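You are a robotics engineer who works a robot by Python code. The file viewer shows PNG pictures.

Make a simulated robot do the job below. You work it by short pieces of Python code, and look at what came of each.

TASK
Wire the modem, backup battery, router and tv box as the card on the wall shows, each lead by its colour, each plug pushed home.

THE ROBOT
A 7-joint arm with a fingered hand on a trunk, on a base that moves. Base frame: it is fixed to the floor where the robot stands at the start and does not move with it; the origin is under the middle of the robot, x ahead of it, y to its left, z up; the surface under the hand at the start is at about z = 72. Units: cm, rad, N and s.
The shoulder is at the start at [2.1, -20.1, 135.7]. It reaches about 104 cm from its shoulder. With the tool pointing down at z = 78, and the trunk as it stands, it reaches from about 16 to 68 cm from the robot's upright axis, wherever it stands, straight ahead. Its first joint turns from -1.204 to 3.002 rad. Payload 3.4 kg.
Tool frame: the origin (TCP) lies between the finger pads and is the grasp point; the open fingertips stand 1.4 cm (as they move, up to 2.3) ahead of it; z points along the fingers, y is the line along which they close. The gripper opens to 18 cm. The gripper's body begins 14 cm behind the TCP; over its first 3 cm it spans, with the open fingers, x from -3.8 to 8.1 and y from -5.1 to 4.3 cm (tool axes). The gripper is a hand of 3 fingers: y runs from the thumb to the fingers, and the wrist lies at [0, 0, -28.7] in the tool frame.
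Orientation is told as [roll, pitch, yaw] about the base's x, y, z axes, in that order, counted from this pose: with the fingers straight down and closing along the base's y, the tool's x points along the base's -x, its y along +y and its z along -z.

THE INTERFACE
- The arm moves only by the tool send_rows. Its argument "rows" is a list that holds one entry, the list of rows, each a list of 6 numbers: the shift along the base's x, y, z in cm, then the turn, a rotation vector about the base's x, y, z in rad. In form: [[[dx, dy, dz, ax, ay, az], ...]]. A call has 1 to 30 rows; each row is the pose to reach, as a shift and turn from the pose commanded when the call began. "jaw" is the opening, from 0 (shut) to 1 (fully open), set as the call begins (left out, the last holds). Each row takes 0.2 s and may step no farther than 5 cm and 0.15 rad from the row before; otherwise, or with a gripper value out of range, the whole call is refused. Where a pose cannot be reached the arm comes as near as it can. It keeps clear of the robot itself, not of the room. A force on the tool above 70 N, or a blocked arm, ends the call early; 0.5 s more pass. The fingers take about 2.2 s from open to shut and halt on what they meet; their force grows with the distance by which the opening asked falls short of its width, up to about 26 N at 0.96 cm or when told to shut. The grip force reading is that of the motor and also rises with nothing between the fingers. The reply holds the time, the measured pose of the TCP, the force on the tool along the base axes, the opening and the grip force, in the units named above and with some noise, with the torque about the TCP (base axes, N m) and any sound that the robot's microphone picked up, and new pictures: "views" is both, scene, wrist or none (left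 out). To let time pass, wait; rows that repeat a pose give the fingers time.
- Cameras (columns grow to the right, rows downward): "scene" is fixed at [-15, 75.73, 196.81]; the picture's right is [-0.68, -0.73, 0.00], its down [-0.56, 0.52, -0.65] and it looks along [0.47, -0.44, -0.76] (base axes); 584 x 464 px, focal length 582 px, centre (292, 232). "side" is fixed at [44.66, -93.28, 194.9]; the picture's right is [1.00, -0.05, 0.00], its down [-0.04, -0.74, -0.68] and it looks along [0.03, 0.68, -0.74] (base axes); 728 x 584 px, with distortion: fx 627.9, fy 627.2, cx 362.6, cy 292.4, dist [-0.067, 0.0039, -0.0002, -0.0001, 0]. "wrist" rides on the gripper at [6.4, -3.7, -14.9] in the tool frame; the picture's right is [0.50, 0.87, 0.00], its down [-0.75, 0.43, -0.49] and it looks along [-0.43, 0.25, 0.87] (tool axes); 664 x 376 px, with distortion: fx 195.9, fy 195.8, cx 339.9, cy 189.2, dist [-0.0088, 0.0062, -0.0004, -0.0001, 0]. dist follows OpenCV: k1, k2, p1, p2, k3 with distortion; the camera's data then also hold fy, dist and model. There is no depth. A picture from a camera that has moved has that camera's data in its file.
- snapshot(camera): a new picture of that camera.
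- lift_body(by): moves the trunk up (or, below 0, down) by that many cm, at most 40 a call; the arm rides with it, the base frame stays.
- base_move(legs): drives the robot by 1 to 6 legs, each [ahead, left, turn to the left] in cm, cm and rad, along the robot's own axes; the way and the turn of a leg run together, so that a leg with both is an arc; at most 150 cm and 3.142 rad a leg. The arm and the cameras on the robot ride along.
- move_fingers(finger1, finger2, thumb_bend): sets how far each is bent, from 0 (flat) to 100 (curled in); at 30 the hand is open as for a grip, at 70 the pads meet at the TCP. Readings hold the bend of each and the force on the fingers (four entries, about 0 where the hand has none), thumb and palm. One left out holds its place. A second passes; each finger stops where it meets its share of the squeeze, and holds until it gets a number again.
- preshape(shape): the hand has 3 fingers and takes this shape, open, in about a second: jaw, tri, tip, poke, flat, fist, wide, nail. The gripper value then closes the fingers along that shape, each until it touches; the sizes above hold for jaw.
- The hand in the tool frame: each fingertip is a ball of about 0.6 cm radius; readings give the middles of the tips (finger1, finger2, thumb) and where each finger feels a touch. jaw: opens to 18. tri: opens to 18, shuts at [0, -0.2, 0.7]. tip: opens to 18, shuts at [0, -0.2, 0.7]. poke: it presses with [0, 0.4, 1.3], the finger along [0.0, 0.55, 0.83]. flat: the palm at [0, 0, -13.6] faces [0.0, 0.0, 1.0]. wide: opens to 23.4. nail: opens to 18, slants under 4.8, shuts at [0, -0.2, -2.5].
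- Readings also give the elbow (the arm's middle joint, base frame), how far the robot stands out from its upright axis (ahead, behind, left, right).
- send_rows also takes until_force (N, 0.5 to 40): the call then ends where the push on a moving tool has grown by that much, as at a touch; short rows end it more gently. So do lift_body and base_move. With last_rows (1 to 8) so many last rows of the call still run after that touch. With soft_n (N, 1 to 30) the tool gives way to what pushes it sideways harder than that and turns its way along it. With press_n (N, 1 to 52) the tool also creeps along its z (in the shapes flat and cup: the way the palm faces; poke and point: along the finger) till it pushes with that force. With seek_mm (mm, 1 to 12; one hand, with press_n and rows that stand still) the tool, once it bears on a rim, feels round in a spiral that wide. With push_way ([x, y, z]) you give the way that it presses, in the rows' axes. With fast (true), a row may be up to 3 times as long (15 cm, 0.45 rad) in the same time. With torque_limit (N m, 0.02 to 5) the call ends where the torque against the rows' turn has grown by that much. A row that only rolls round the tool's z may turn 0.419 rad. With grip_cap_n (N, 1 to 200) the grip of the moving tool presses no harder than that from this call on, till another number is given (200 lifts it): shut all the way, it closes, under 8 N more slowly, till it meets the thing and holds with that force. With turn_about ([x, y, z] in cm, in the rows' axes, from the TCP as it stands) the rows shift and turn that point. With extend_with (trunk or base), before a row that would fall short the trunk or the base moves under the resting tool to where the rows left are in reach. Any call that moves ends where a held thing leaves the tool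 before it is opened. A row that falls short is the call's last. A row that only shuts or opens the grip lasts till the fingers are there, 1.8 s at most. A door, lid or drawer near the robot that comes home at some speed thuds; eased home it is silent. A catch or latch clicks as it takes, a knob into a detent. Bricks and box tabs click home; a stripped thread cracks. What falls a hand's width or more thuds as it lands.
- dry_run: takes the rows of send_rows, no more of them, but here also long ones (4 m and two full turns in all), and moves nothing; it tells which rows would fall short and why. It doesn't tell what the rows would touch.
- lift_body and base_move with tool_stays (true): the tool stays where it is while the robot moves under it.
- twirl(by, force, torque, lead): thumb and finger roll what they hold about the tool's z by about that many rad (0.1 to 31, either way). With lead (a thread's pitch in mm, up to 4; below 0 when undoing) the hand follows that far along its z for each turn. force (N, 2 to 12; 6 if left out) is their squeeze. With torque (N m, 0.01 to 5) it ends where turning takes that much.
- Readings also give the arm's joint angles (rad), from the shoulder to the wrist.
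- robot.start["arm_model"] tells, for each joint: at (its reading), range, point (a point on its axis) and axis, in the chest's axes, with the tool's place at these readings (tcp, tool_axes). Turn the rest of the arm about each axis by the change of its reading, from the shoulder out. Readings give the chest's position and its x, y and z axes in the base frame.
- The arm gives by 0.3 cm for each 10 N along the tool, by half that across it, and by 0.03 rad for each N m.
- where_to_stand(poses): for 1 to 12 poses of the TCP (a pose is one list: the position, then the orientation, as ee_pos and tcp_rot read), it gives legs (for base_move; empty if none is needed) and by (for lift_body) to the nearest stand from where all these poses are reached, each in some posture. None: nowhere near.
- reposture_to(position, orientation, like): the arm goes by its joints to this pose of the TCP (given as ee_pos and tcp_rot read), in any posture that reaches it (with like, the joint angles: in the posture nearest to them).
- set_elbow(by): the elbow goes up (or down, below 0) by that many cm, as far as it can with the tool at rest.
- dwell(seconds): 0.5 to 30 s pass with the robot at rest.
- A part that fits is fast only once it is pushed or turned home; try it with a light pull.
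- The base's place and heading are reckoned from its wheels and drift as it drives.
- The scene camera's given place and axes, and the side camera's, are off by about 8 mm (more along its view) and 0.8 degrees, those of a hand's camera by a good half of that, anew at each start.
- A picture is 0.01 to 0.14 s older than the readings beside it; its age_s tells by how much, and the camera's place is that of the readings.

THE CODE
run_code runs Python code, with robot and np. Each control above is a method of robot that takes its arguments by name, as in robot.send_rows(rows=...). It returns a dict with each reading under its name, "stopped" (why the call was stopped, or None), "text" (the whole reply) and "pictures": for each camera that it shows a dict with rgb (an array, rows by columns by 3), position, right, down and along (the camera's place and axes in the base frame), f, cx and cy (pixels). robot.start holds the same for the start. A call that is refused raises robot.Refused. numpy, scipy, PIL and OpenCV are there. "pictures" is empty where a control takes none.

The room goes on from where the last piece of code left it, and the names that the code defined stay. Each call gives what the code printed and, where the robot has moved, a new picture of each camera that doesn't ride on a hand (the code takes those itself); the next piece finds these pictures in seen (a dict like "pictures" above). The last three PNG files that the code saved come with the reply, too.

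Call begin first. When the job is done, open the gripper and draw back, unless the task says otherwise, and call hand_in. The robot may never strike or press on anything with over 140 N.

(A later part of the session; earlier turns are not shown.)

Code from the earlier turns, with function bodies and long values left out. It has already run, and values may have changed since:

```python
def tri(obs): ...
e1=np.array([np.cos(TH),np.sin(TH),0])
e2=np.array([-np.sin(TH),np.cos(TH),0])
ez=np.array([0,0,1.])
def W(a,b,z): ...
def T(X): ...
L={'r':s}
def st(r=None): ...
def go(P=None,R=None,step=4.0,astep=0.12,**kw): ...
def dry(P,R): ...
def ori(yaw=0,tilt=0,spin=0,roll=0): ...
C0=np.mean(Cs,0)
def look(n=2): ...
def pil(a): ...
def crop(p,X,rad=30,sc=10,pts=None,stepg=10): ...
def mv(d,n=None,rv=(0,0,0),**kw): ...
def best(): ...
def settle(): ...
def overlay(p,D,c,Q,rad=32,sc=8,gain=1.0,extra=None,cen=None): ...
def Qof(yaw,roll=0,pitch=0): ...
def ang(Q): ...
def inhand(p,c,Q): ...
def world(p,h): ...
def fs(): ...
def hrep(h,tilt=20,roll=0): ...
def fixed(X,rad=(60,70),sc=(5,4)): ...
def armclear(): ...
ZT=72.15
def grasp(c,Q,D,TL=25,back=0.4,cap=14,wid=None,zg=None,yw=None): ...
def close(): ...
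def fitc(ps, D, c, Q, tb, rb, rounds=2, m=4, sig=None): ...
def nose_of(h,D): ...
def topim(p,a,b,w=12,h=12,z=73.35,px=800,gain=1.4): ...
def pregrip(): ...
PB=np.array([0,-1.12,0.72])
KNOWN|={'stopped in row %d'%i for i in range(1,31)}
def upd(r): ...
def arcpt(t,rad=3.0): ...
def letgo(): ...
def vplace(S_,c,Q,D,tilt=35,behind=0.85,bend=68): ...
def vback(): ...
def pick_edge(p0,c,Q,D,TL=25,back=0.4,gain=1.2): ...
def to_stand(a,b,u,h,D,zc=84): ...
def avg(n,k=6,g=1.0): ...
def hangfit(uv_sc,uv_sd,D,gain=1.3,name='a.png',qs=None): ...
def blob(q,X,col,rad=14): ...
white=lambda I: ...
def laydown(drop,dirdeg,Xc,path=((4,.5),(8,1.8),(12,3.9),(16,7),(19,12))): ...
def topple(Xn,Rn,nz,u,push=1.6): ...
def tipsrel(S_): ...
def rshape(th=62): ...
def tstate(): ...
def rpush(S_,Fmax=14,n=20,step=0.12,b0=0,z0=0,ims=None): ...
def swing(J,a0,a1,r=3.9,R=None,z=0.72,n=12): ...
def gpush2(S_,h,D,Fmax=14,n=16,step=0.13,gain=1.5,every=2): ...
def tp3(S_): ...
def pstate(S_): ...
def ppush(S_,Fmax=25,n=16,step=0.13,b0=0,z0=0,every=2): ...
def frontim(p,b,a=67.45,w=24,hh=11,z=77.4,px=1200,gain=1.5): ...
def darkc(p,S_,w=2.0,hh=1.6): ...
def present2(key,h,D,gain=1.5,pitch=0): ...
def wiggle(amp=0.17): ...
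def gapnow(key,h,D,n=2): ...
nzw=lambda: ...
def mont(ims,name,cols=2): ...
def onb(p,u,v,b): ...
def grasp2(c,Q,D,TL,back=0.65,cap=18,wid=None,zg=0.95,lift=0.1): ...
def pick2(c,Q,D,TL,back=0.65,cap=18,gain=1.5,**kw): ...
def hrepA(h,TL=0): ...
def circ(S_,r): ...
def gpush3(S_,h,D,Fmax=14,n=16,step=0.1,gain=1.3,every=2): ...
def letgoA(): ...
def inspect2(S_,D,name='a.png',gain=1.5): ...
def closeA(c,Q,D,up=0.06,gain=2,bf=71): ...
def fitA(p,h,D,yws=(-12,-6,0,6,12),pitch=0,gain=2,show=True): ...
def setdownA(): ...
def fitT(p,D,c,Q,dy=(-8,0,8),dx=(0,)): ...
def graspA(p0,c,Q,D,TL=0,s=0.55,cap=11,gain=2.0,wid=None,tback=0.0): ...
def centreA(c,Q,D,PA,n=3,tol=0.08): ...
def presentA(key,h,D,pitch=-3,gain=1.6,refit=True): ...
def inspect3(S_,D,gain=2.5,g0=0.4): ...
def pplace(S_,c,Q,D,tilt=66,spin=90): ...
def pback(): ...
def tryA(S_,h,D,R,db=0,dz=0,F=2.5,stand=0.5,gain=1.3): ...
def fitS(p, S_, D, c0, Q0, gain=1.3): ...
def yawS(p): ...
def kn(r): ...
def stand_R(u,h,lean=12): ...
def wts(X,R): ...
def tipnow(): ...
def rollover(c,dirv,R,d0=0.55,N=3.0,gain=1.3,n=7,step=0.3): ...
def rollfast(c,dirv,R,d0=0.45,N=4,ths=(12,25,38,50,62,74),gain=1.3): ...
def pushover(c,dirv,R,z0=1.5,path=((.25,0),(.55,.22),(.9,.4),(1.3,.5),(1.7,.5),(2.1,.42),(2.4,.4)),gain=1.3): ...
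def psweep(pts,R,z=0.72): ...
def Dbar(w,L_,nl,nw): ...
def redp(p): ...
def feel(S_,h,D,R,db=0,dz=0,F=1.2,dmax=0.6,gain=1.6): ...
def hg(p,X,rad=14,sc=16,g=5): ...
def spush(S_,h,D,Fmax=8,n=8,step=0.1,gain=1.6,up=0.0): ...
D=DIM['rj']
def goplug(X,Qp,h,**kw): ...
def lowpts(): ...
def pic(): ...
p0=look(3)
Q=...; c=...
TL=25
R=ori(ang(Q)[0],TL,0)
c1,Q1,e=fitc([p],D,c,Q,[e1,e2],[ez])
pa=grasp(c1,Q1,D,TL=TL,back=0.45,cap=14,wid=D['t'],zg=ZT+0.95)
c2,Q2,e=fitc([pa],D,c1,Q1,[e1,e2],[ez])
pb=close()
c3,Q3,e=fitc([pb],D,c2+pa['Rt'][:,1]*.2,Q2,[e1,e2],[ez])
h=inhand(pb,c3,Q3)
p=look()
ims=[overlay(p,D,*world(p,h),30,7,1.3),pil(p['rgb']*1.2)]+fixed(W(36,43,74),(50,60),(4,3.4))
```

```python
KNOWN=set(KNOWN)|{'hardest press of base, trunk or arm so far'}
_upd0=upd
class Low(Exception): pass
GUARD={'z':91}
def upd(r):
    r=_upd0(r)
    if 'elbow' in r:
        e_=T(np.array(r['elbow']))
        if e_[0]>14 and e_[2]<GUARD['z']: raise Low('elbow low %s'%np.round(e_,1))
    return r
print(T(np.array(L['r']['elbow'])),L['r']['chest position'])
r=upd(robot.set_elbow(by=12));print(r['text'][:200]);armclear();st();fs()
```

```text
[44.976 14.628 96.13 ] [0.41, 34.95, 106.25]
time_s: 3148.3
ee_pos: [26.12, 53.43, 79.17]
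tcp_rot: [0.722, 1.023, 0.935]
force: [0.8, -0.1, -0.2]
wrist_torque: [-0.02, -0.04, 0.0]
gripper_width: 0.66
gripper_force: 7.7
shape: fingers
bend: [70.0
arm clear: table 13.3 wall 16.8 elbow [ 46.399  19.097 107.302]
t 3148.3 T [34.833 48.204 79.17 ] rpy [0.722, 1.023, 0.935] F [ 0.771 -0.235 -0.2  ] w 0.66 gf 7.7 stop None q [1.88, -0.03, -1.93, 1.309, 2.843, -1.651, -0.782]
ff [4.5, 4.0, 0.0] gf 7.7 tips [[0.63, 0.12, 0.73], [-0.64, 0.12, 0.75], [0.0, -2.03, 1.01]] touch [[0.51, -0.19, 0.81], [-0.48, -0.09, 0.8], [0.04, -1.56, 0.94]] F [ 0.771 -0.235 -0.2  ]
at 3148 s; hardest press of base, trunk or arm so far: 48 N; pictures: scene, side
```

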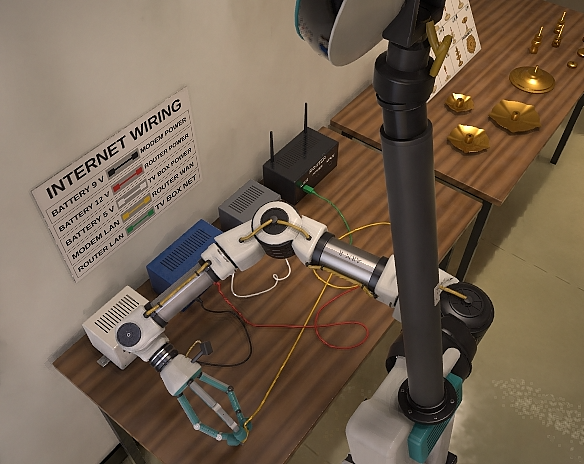

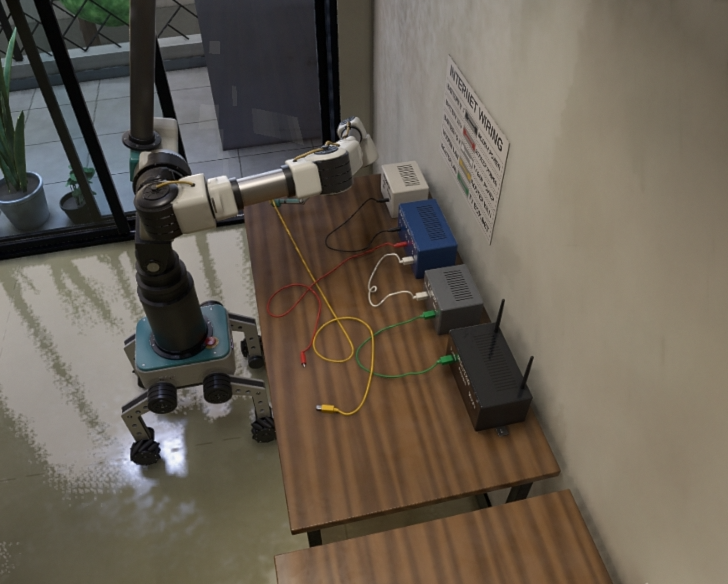

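```python
P,Rt=best();zn=T(P+Rt@nose_of(h,D))[2]-ZT
mv(-ez*(zn-0.8),5);settle();r=mv(-ez*0.75,5,until_force=1.2);settle();lowpts();fs();armclear()
cw=world(look(1),h)[0];ims=pic()
upd(robot.move_fingers(thumb_bend=51));settle();fs();lowpts();ims+=pic();armclear()
mont(ims,'a.png',4)
```

```text
{'cam': np.float64(13.5), 'camcorner': np.float64(14.5), 'knuckle': np.float64(4.5), 'thumb': np.float64(2.4), 'nose': np.float64(0.1), 'body': np.float64(4.0)}
ff [4.7, 4.1, 0.0] gf 8.4 tips [[0.63, 0.12, 0.73], [-0.5, 0.21, 0.66], [0.0, -2.03, 1.01]] touch [[0.63, -0.21, 0.82], [-0.44, -0.13, 0.72], [0.06, -1.55, 0.95]] F [ 0.166 -0.039  0.26 ]
arm clear: table 9.6 wall 16.8 elbow [ 46.14   17.707 100.745]
ff [0.0, 0.0, 0.0] gf 0.1 tips [[0.64, 0.26, 0.78], [-0.64, 0.29, 0.71], [-0.04, -4.85, 0.67]] touch None F [0.058 0.162 0.17 ]
{'cam': np.float64(13.5), 'camcorner': np.float64(14.5), 'knuckle': np.float64(4.5), 'thumb': np.float64(1.5), 'nose': np.float64(0.1), 'body': np.float64(4.0)}
arm clear: table 9.6 wall 16.9 elbow [ 46.152  17.715 100.747]
at 3158 s; hardest press of base, trunk or arm so far: 48 N; pictures: scene, side, a.png
```

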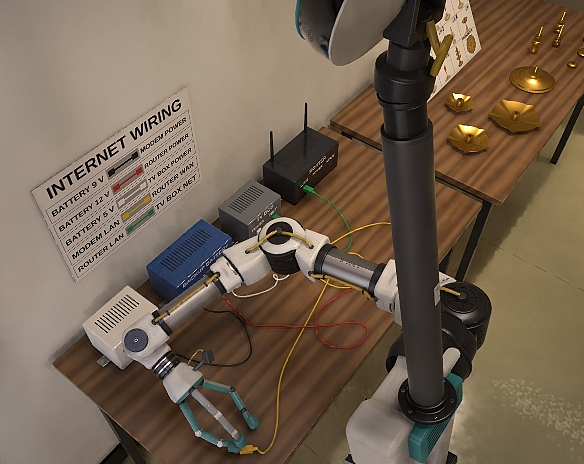

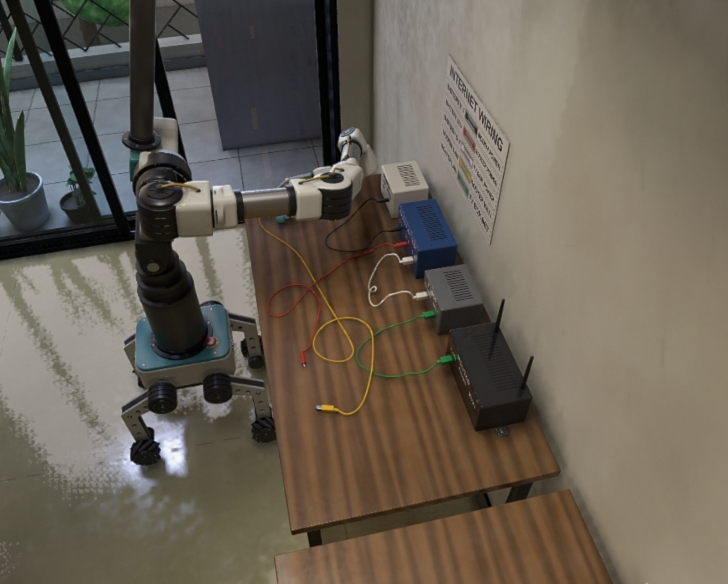

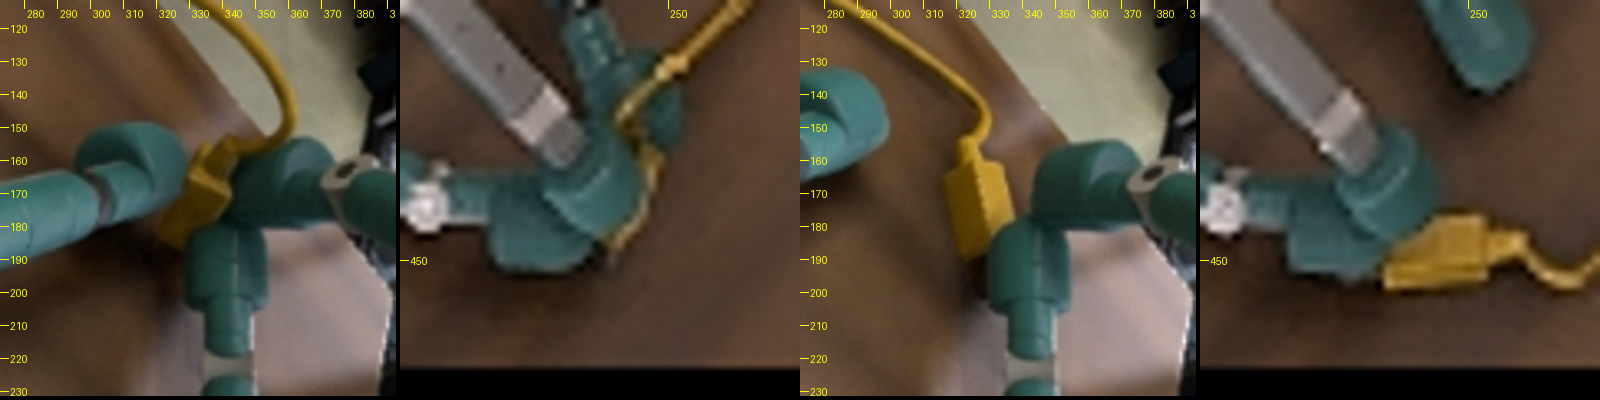

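```python
r=upd(robot.lift_body(by=26));st();armclear()
go(W(38,46,96),ori(60,0,0,30),step=3,astep=.1);go(W(36,46,84),ori(40,0,0),step=3,astep=.1);upd(robot.move_fingers(finger1=54,finger2=54,thumb_bend=54));go(W(34,47,78),ori(50,5,0),step=2);st();armclear();print(L['r']['chest position'])
p0=look(3);ims=[topim(p0,33,44,14,14,72.9,600,1.4)]
go(W(45,30,88),ori(0,0,0));go(W(56,3,86),ori(-50,0,0));go(W(58,-2,82),ori(-70,35,0),step=2);armclear();p1=look(3)
ims+=[crop(dict(p1,rgb=p1['rgb']*1.4),W(62,-10,75),110,3)];mont(ims,'a.png',2)
```

```text
t 3161.8 T [ 34.717  48.235 101.62 ] rpy [0.716, 1.022, 0.931] F [ 0.112 -0.527  0.5  ] w 3.8 gf 0.0 stop None q [1.307, -0.079, -1.478, 0.967, 2.37, -2.0, -0.654]
arm clear: table 35.7 wall 16.8 elbow [ 37.842  21.134 122.047]
t 3169.2 T [33.93  47.031 77.89 ] rpy [0.0, -0.08, 1.041] F [-0.038 -0.805  0.2  ] w 5.77 gf 0.0 stop None q [1.148, 0.192, -1.937, 1.969, 0.922, -1.321, -0.51]
arm clear: table 28.8 wall 38.8 elbow [ 35.225  10.387 115.417]
[-6.62, 33.73, 132.36]
arm clear: table 25.5 wall 25.5 elbow [ 27.93   -9.548 119.478]
at 3178 s; hardest press of base, trunk or arm so far: 48 N; pictures: scene, side, a.png
```

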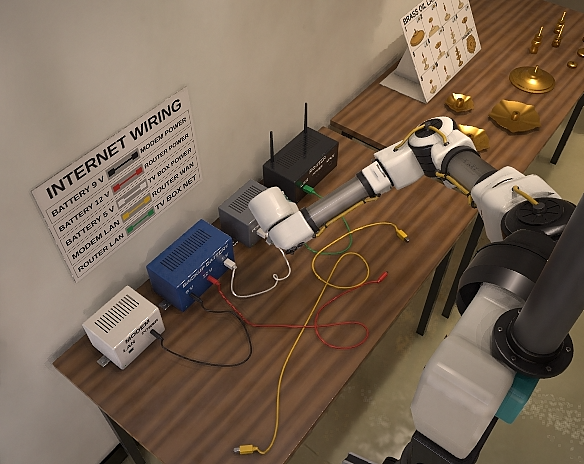

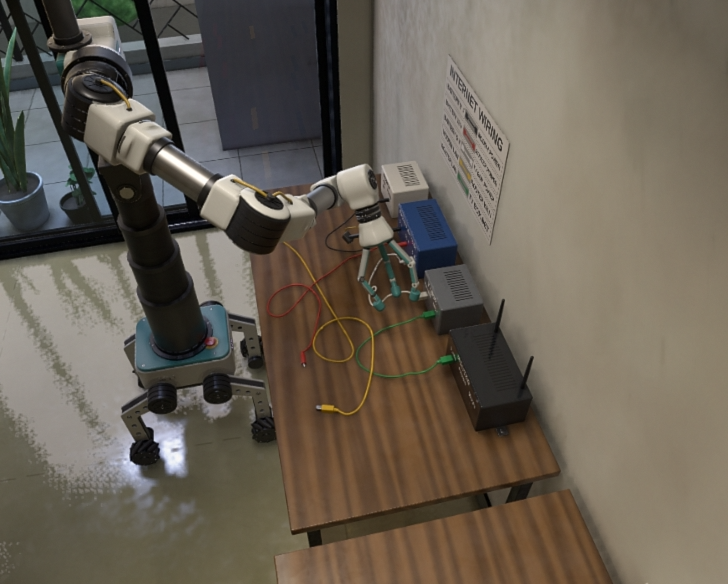

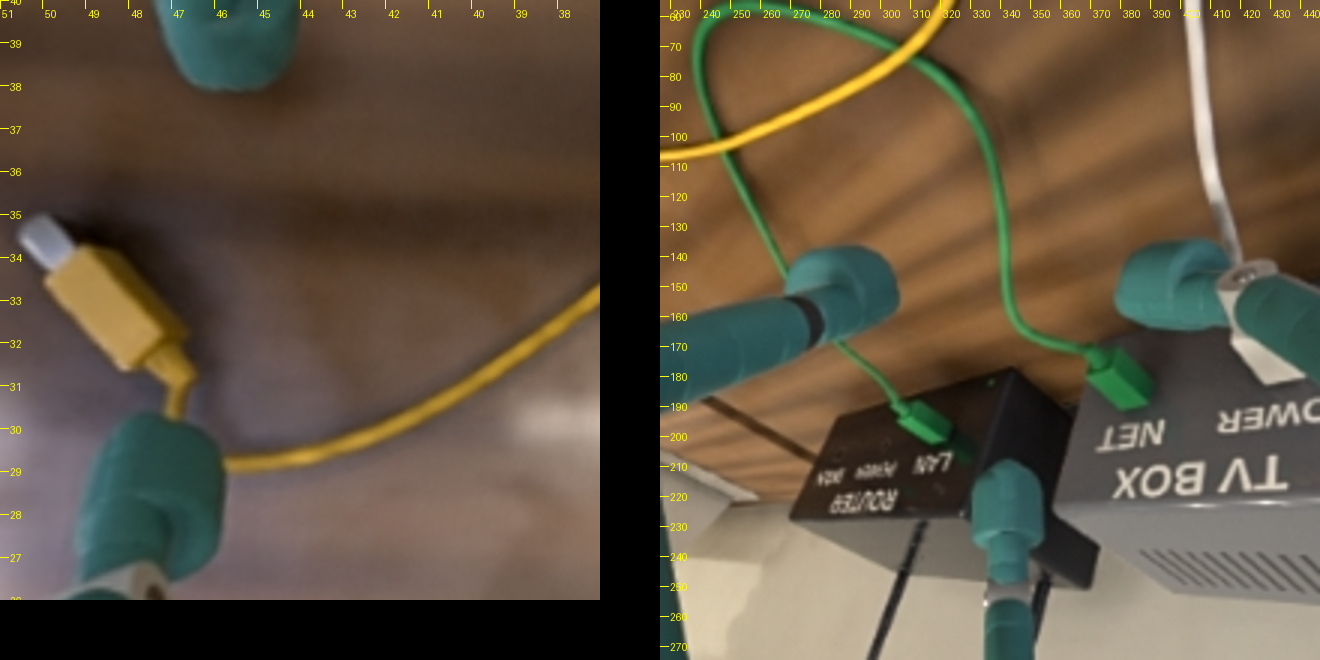

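```python
c,Q,e=fitT(p0,D,W(32.8,48.3,ZT+D['w']/2),Qof(47,90),(-8,0,8),(-.3,0,.3));print(T(c),ang(Q),e)
TL=-35;yw=ang(Q)[0]-180
hn=(np.array([0.25,-0.93,1.2]),ori(180,TL,0).T@Qof(0,90));Rn=Qof(84,0,72)@hn[1].T;X=W(46,48,ZT+3.2);print(wts(X,Rn),'wrist',np.round(T(X-Rn[:,2]*28.7),1),'tool y',T(Rn[:,1]))
go(W(54,2,88),ori(-70,10,0),step=2);go(W(44,28,88),ori(-100,0,0));go(c+ez*8,ori(yw,0,0));st();pregrip();R=ori(yw,TL,0);dry(c+ez*3.0-R@PB,R)
go(c+ez*3.0-R@PB,R,step=1.5,astep=.08);armclear();st()
p=look();c1,Q1,e=fitc([p],D,c,Q,[e1,e2],[ez]);print('near',T(c1),ang(Q1),round(e,1));mont([overlay(p0,D,c,Q,30,7,1.3),overlay(p,D,c1,Q1,30,7,1.3)],'a.png',2)
```

```text
[32.754 48.194 72.925] [42.428  0.    90.   ] 7.313496989438882
([], 0.0) wrist [22.1 45.4 91. ] tool y [0.099 0.946 0.309]
t 3183.7 T [32.57  48.382 80.61 ] rpy [-0.004, 0.0, -2.227] F [-0.578 -0.408 -0.6  ] w 5.81 gf 0.1 stop None q [0.871, 0.145, -1.6, 1.934, 0.869, -1.689, 2.576]
every row is in reach
fingertips at the last pose, as now bent (base frame): [[25.9, 52.7, 76.4], [25.2, 51.7, 75.5], [22.6, 54.4, 76.0]]
arm clear: table 20.2 wall 55.6 elbow [ 18.439   0.423 101.211]
t 3187.8 T [33.501 47.075 76.66 ] rpy [0.001, 0.612, -2.232] F [ 0.343 -0.364  0.4  ] w 2.14 gf 0.0 stop None q [0.539, 0.461, -1.719, 2.059, -0.066, -1.203, 2.634]
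near [32.729 48.235 72.925] [42.377  0.    90.   ] 9.6
at 3189 s; hardest press of base, trunk or arm so far: 48 N; pictures: scene, side, a.png
```

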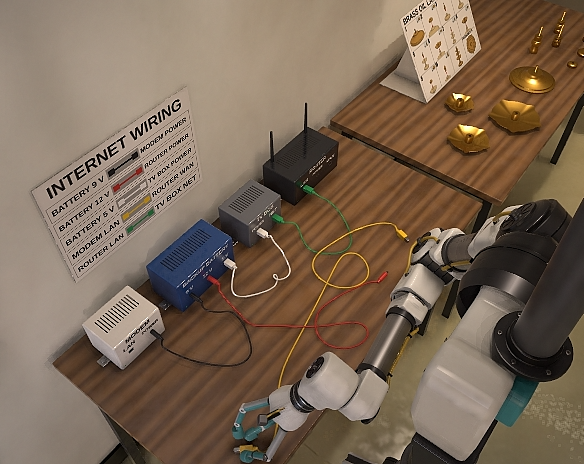

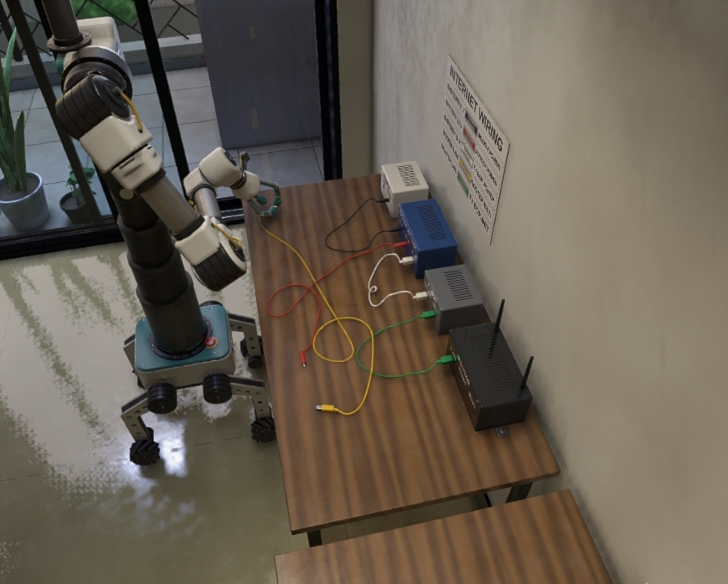

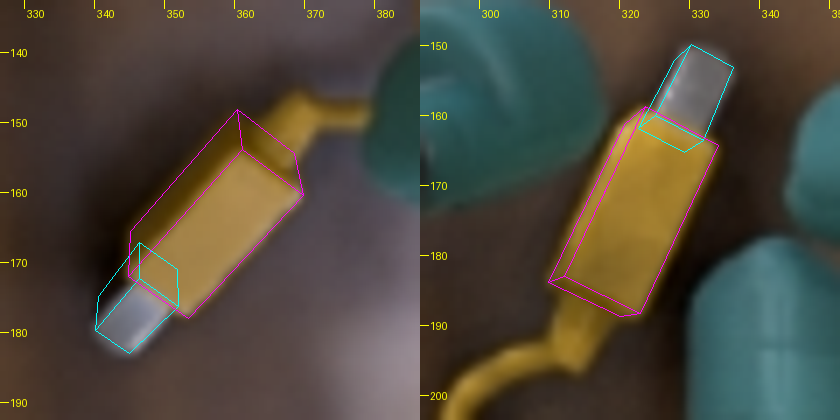

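```python
pa=grasp(c1,Q1,D,TL=TL,back=-0.45,cap=14,wid=D['t'],zg=ZT+1.1,yw=ang(Q1)[0]-180);c2,Q2,e=fitc([pa],D,c1,Q1,[e1,e2],[ez]);print('seen at',T(c2-c1),ang(Q2),inhand(pa,c2,Q2)[0]);armclear()
if max(L['r']['finger forces'][i] for i in (0,1,4))>0.4: mv(ez*0.1,1);settle();fs()
pb=close();c3,Q3,e=fitc([pb],D,c2+pa['Rt'][:,1]*.2,Q2,[e1,e2],[ez]);h=inhand(pb,c3,Q3);print(h[0],ang(Q3))
mv([0,0,1.5],5);p=look();fs();armclear();mont([overlay(pa,D,c2,Q2,30,7,1.3),overlay(pb,D,c3,Q3,30,7,1.3),overlay(p,D,*world(p,h),30,7,1.3)],'a.png',3)
```

```text
at grasp [-0.064  0.112  0.073]
ff [0.0, 0.1, 0.1] gf 0.0 tips [[0.77, 0.47, 0.69], [-0.65, 0.53, 0.82], [-0.03, -3.2, 0.68]] touch None F [-0.192 -0.231  0.06 ]
seen at [-0.134 -0.029  0.   ] [43.668  0.    90.   ] [ 0.02  -0.894  1.22 ]
arm clear: table 19.4 wall 57.0 elbow [ 16.961   0.588 100.367]
ff [3.2, 3.2, 0.1] gf 5.8 tips [[0.64, 0.15, 0.73], [-0.55, 0.31, 0.72], [0.07, -1.92, 0.9]] touch [[0.5, -0.06, 0.69], [-0.46, -0.09, 0.69], [0.0, -1.49, 0.85]] F [-0.101  0.241  1.02 ]
[ 0.004 -0.874  1.259] [43.451  0.    90.   ]
ff [3.1, 3.0, 0.0] gf 6.1 tips [[0.64, 0.15, 0.73], [-0.57, 0.35, 0.64], [0.07, -1.92, 0.9]] touch [[0.5, -0.22, 0.77], [-0.49, -0.18, 0.67], [-0.01, -1.51, 0.83]] F [ 0.081 -0.004  0.19 ]
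arm clear: table 19.9 wall 56.4 elbow [ 17.559   0.619 100.907]
at 3201 s; hardest press of base, trunk or arm so far: 48 N; pictures: scene, side, a.png
```

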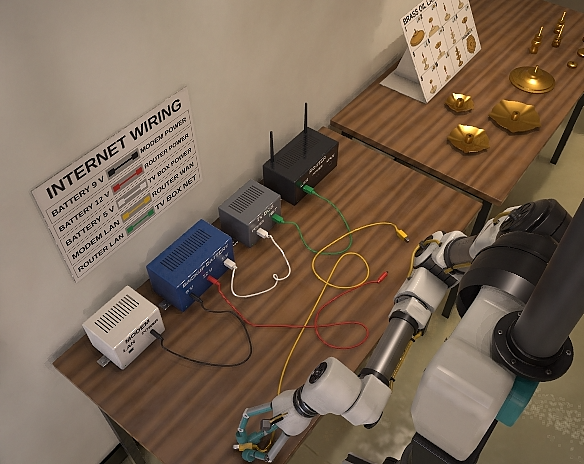

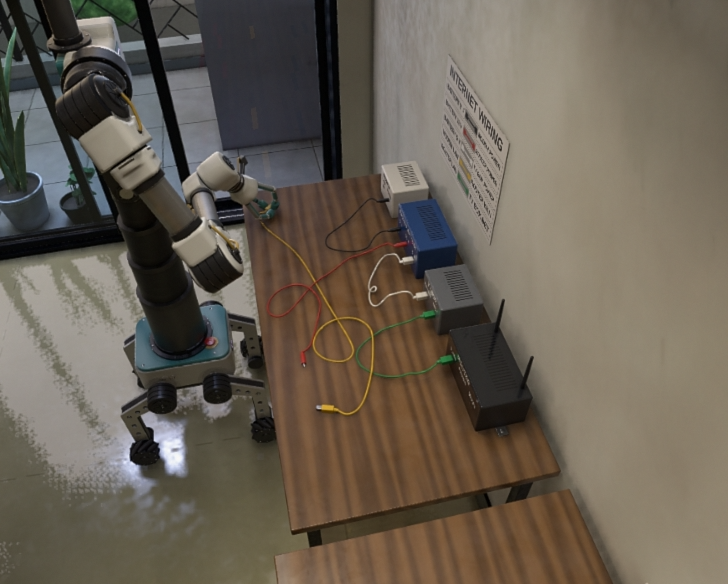

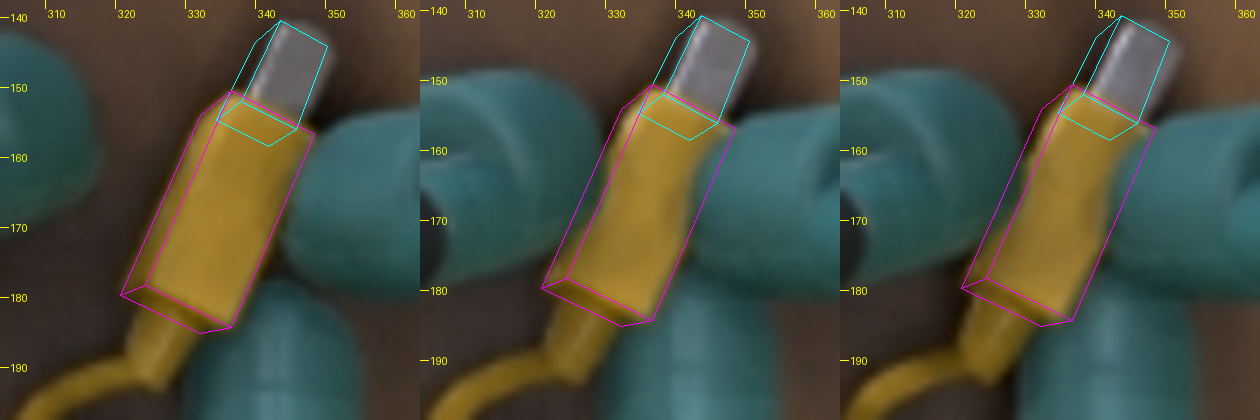

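```python
goplug(W(38,47,ZT+8),Qof(55,75,15),h,step=1.2,astep=.07);armclear()
goplug(W(43,46,ZT+14),Qof(70,40,45),h,step=1.2,astep=.07);armclear()
goplug(W(46,46,ZT+14),Qof(84,0,72),h,step=1.2,astep=.07);armclear();st();fs()
ims=fixed(W(45,42,78),(50,60),(4,3.4))
goplug(W(46,50.5,ZT+6),Qof(84,0,72),h,step=1,astep=.07);settle();armclear();st();fs()
def lowpts():
    P,Rt=best();print({k:round(float(T(P+Rt@np.array(v))[2]-ZT),1) for k,v in dict(cam=C0,camcorner=(8.1,-5.1,-15),knuckle=(0,-5.7,-7.5),k1=(4.7,3,-7),k2=(-4.7,3,-7),f1=L['r']['fingertips'][0],thumb=L['r']['fingertips'][2],nose=nose_of(h,D),body=(-3.8,-5.1,-14)).items()})
lowpts();p=look();ims+=[overlay(p,D,*world(p,h),30,7,1.3),pil(p['rgb']*1.2)]+fixed(W(45,45,76),(40,48),(5,4));mont(ims,'a.png',3)
```

```text
arm clear: table 24.8 wall 46.9 elbow [ 27.144   5.952 105.763]
arm clear: table 28.8 wall 39.4 elbow [ 34.596  17.479 114.027]
arm clear: table 21.3 wall 36.3 elbow [ 37.72   18.123 121.343]
t 3210.1 T [44.955 46.527 86.99 ] rpy [0.538, -0.883, -0.364] F [ 0.303  1.165 -0.5  ] w 0.77 gf 6.1 stop None q [1.347, -0.03, -2.449, 2.018, 0.157, -1.696, 1.272]
ff [3.6, 2.7, 0.1] gf 6.1 tips [[0.64, 0.15, 0.73], [-0.61, 0.22, 0.72], [-0.02, -1.95, 0.98]] touch [[0.48, -0.09, 0.7], [-0.42, -0.04, 0.73], [0.01, -1.57, 0.91]] F [ 0.303  1.165 -0.5  ]
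arm clear: table 14.8 wall 42.4 elbow [ 31.606  17.695 109.433]
t 3213.4 T [45.176 51.33  79.02 ] rpy [0.548, -0.887, -0.376] F [-0.136 -0.788  0.1  ] w 0.77 gf 6.1 stop None q [0.991, -0.014, -2.281, 1.665, -0.073, -1.606, 1.037]
ff [3.6, 2.9, 0.0] gf 6.1 tips [[0.64, 0.15, 0.73], [-0.61, 0.22, 0.72], [-0.02, -1.95, 0.98]] touch [[0.57, -0.13, 0.59], [-0.37, -0.15, 0.71], [0.03, -1.52, 0.92]] F [-0.045 -0.378 -0.75 ]
{'cam': 8.8, 'camcorner': 7.1, 'knuckle': 9.1, 'k1': 8.1, 'k2': 15.3, 'f1': 6.1, 'thumb': 5.8, 'nose': 3.5, 'body': 15.7}
at 3215 s; hardest press of base, trunk or arm so far: 48 N; pictures: scene, side, a.png
```

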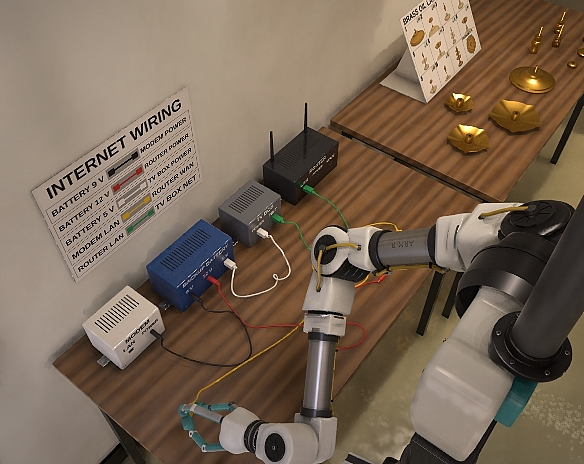

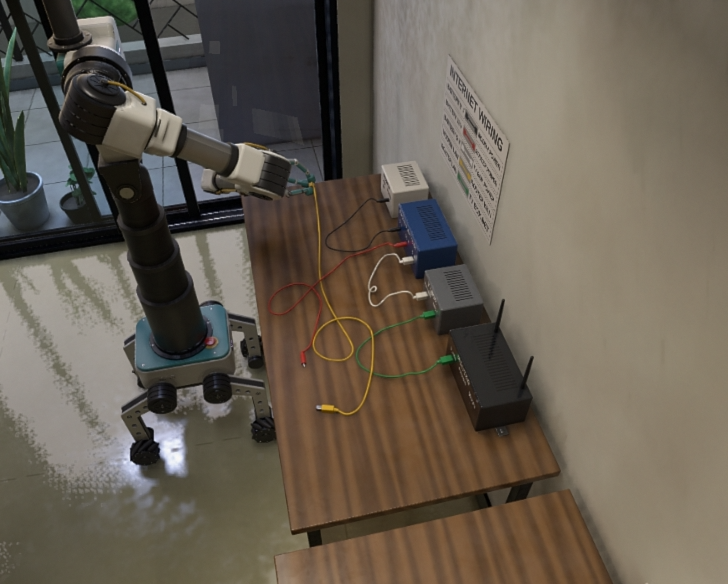

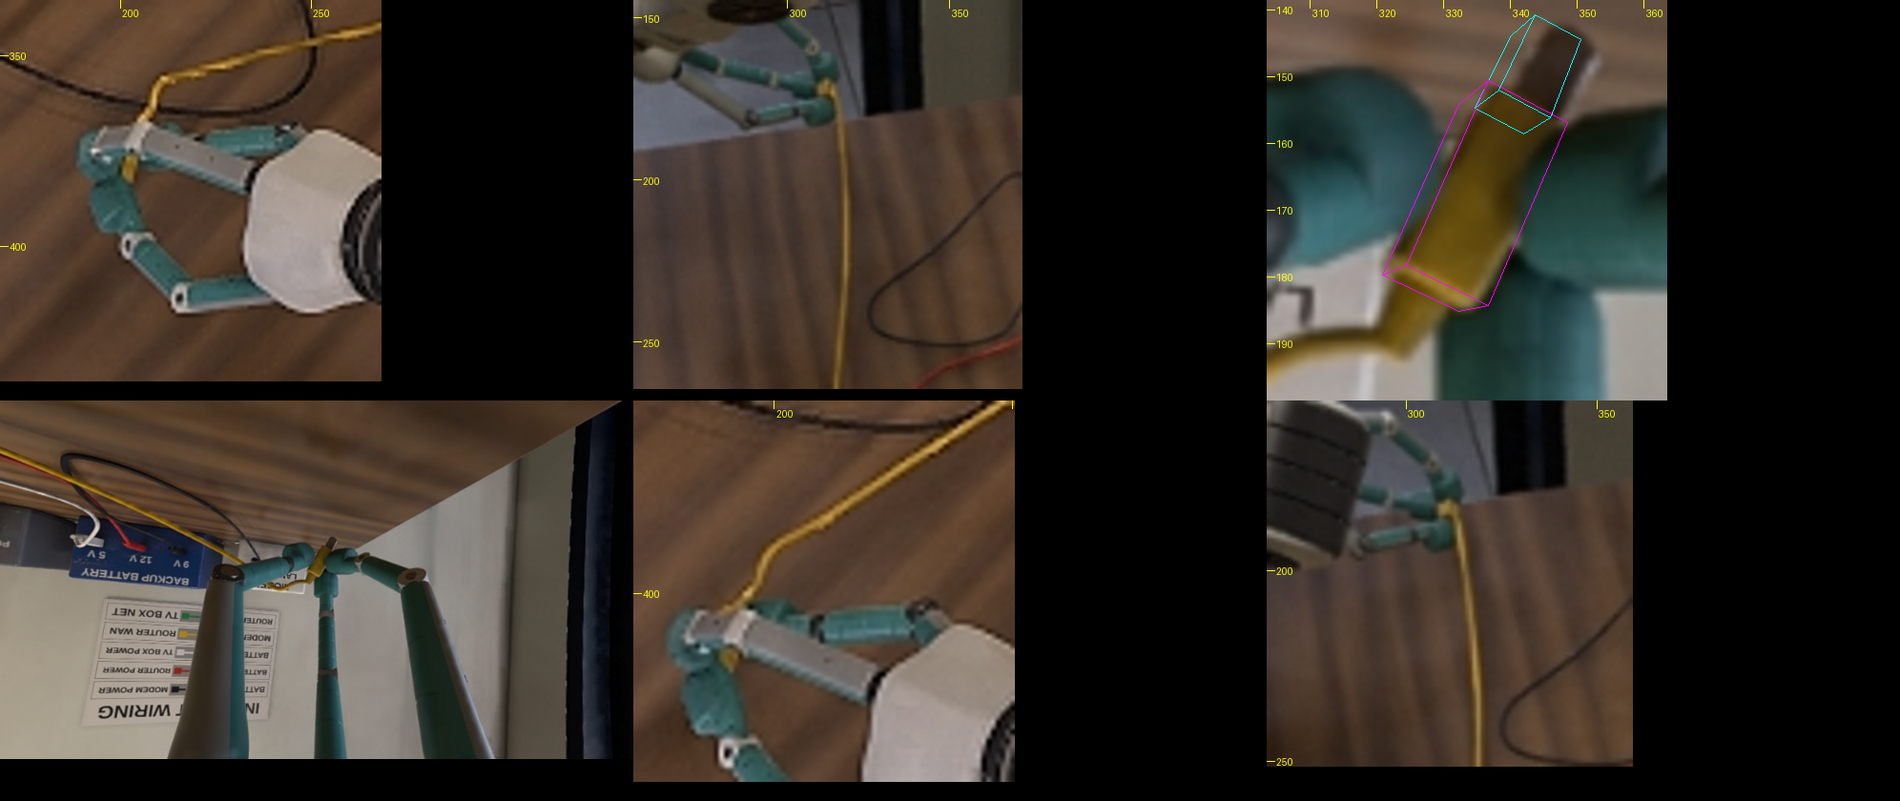

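```python
P,Rt=best();zn=T(P+Rt@nose_of(h,D))[2]-ZT
mv(-ez*(zn-0.8)+e2*0.3,5);settle();r=mv(-ez*0.75,5,until_force=1.2);settle();lowpts();fs();armclear()
cw=world(look(1),h)[0]-e2*1.2;ims=pic()
upd(robot.move_fingers(thumb_bend=47));settle();fs();lowpts();ims+=pic();armclear()
mont(ims+fixed(cw,(25,30),(8,7))[1:],'a.png',5)
```

```text
{'cam': 5.4, 'camcorner': 3.7, 'knuckle': 5.7, 'k1': 4.6, 'k2': 11.9, 'f1': 2.7, 'thumb': 2.4, 'nose': 0.1, 'body': 12.3}
ff [3.6, 2.9, 0.0] gf 5.9 tips [[0.64, 0.15, 0.73], [-0.49, 0.22, 0.68], [-0.02, -1.95, 0.98]] touch [[0.46, -0.08, 0.64], [-0.38, -0.19, 0.72], [0.0, -1.45, 0.8]] F [ 0.152 -0.412 -0.1  ]
arm clear: table 11.2 wall 45.6 elbow [ 28.394  16.924 105.647]
ff [0.0, 0.0, 0.1] gf 0.0 tips [[0.52, 0.31, 0.79], [-0.62, 0.25, 0.84], [0.03, -5.78, 0.74]] touch None F [ 0.159 -0.017  0.03 ]
{'cam': 5.4, 'camcorner': 3.7, 'knuckle': 5.7, 'k1': 4.6, 'k2': 11.9, 'f1': 2.8, 'thumb': 1.2, 'nose': 0.1, 'body': 12.3}
arm clear: table 11.2 wall 45.6 elbow [ 28.394  16.924 105.648]
at 3225 s; hardest press of base, trunk or arm so far: 48 N; pictures: scene, side, a.png
```

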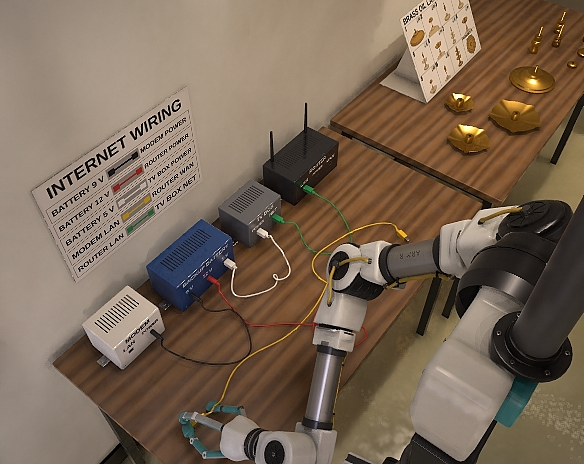

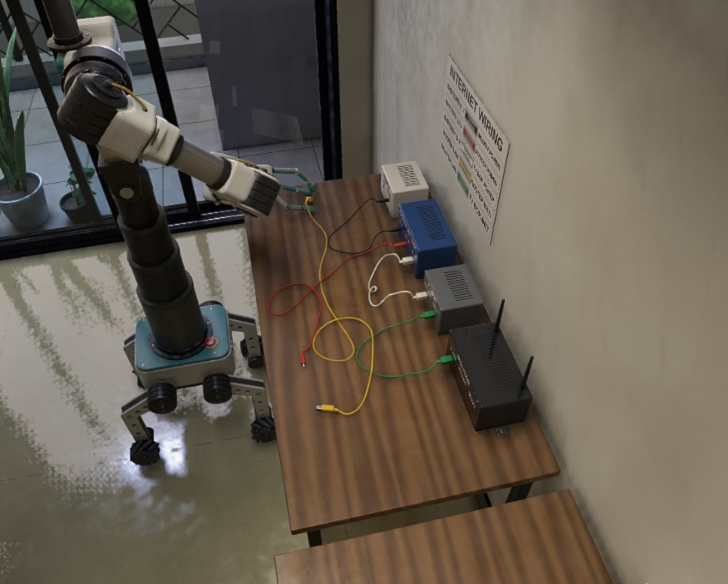

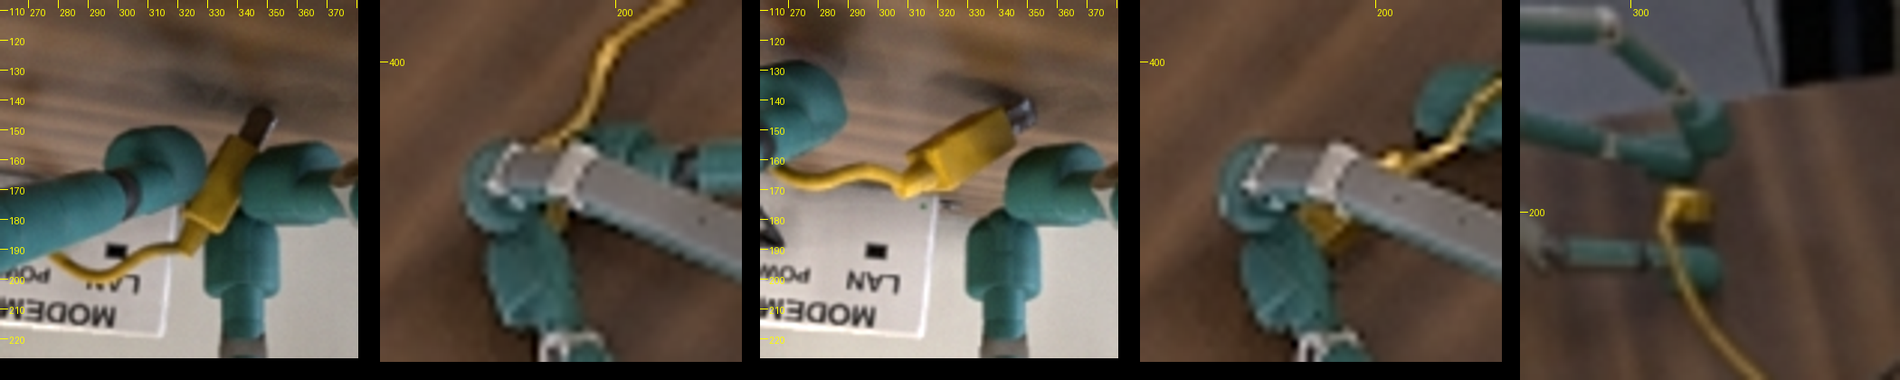

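```python
ims=[]
def pic2(): 
    p=look(1);return [crop(dict(p,rgb=p['rgb']*1.5),cw,70,2.8)]+fixed(cw,(25,24),(8,8))[1:]
for k in range(3):
    mv(-e2*1.0+e1*0.3,3);settle();ims+=pic2()
lowpts();mont(ims,'a.png',4)
```

```text
{'cam': 5.5, 'camcorner': 3.7, 'knuckle': 5.7, 'k1': 4.7, 'k2': 12.0, 'f1': 2.8, 'thumb': 1.2, 'nose': 0.2, 'body': 12.4}
at 3233 s; hardest press of base, trunk or arm so far: 48 N; pictures: scene, side, a.png
```

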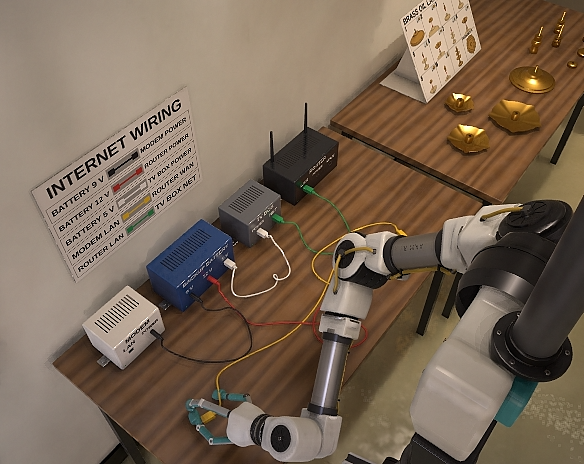

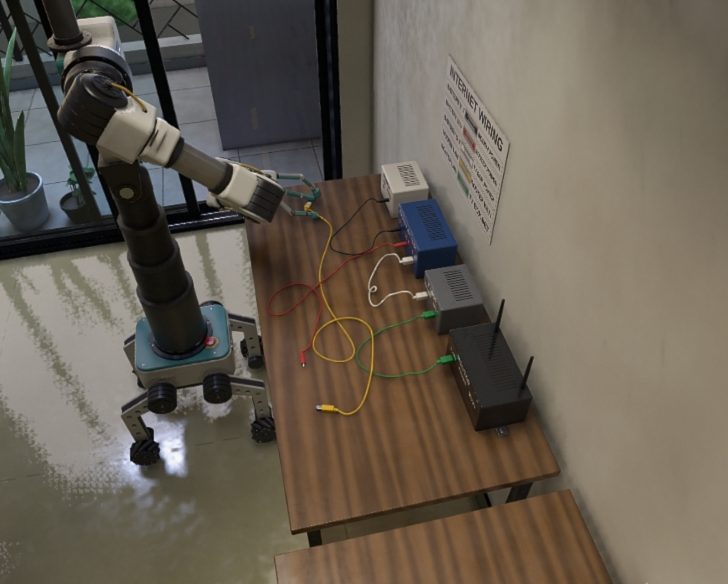

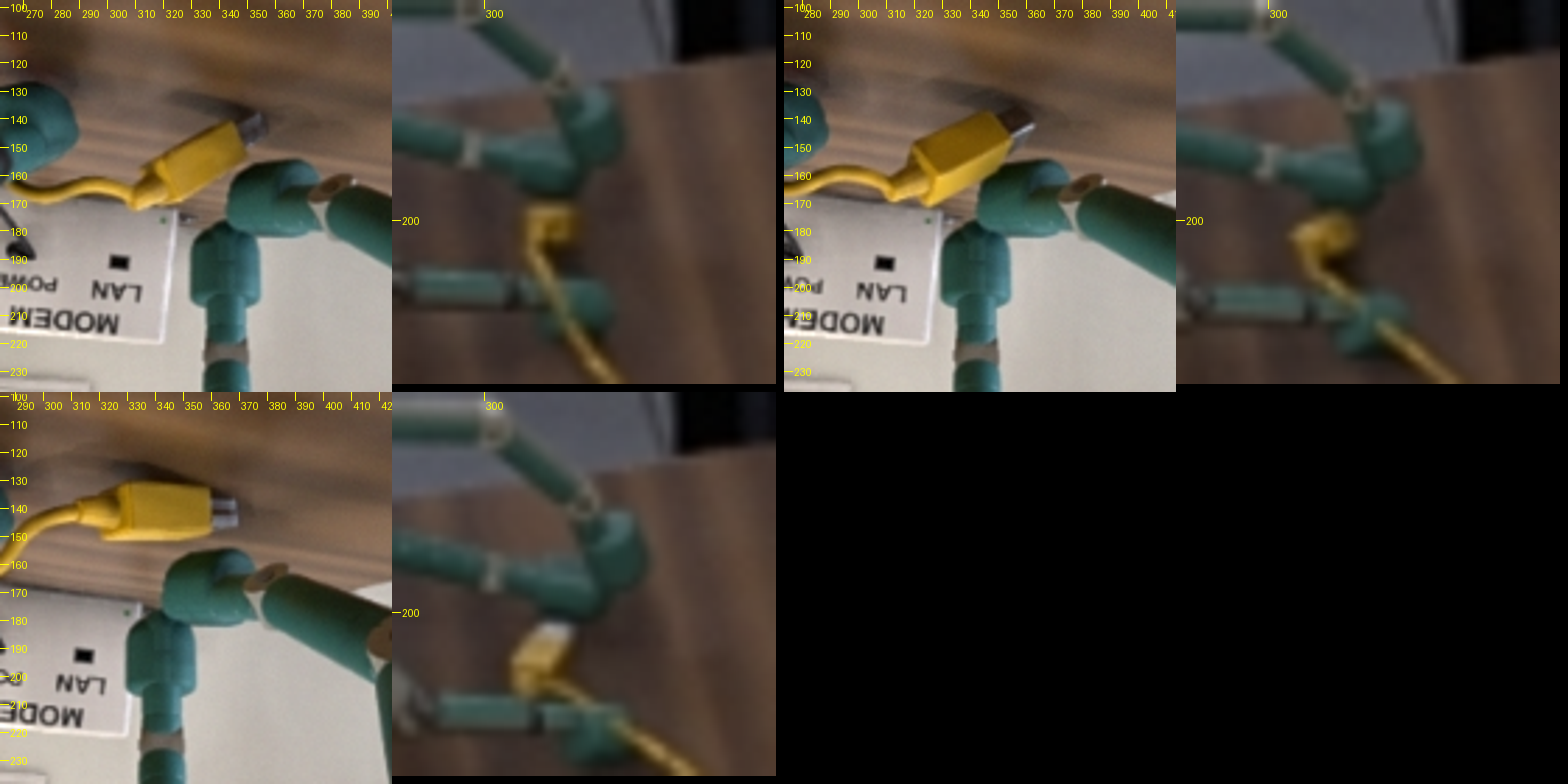

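```python
ims=[];cw=cw-e2*1.5
for k in range(4):
    mv(ez*0.9+e1*0.15,3);settle();ims+=pic2()
lowpts();mont(ims,'a.png',4)
```

```text
{'cam': 9.0, 'camcorner': 7.3, 'knuckle': 9.3, 'k1': 8.3, 'k2': 15.6, 'f1': 6.4, 'thumb': 4.8, 'nose': 3.8, 'body': 16.0}
at 3243 s; hardest press of base, trunk or arm so far: 48 N; pictures: scene, side, a.png
```

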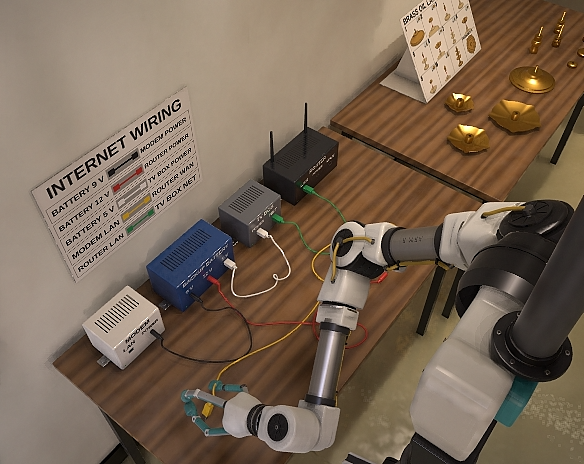

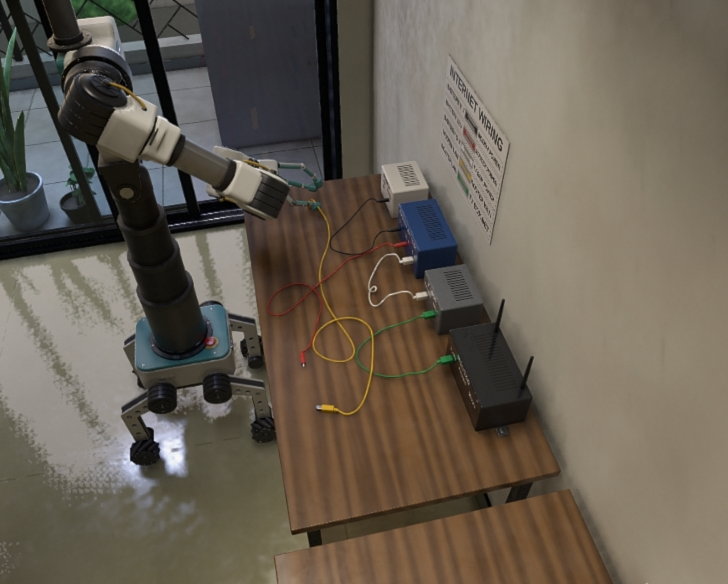

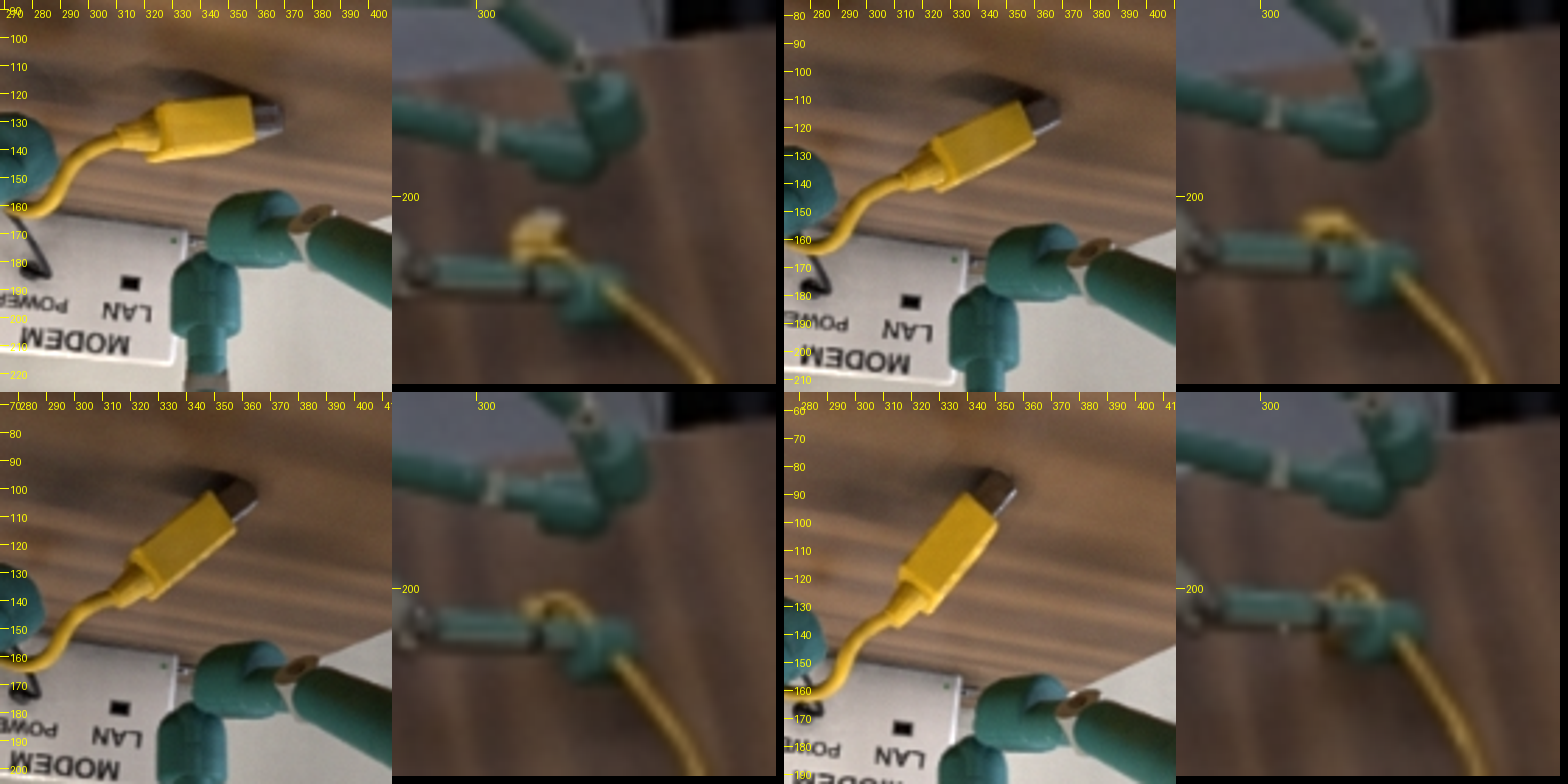

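```python
p=look(4);qs=[avg('scene',6),avg('side',6)]
X,e=tri([(p,333,112),(qs[0],207.5,409)]);print(T(X),e)
res=[]
for yw in range(0,360,45):
    for rl in (0,45,90,135):
        c_,Q_,e=fitc([p],D,X,Qof(yw,rl,68),[p['right'],p['down']],np.eye(3),rounds=2);res.append((e,c_,Q_))
res.sort(key=lambda k:k[0])
for e,c_,Q_ in res[:5]: print(round(e,1),T(c_),'axis',np.round(T(Q_[:,0]),2),'thin',np.round(T(Q_[:,2]),2))
e,c_,Q_=res[0];P,Rt=best();print('thumb',T(P+Rt@np.array(L['r']['fingertips'][2])))
mont([overlay(p,D,c_,Q_,60,4,1.4)]+[overlay(q,D,c_,Q_,22,11,1.4) for q in qs],'a.png',3)
```

```text
[44.678 46.796 74.619] [array([-3.4,  0.9]), array([-0.5,  1.2])]
8.4 [44.641 46.977 74.539] axis [ 0.05  0.52 -0.85] thin [-0.02 -0.85 -0.52]
9.0 [44.642 46.972 74.544] axis [-0.03  0.53 -0.85] thin [0.01 0.85 0.53]
9.0 [44.641 46.975 74.539] axis [ 0.01  0.52 -0.85] thin [0.01 0.85 0.52]
9.5 [44.642 46.968 74.537] axis [ 0.09  0.51 -0.86] thin [-0.08 -0.85 -0.51]
9.6 [44.643 46.959 74.525] axis [-0.03  0.52 -0.86] thin [0.1  0.85 0.51]
thumb [46.713 43.373 76.991]
at 3244 s; hardest press of base, trunk or arm so far: 48 N; pictures: scene, side, a.png
```

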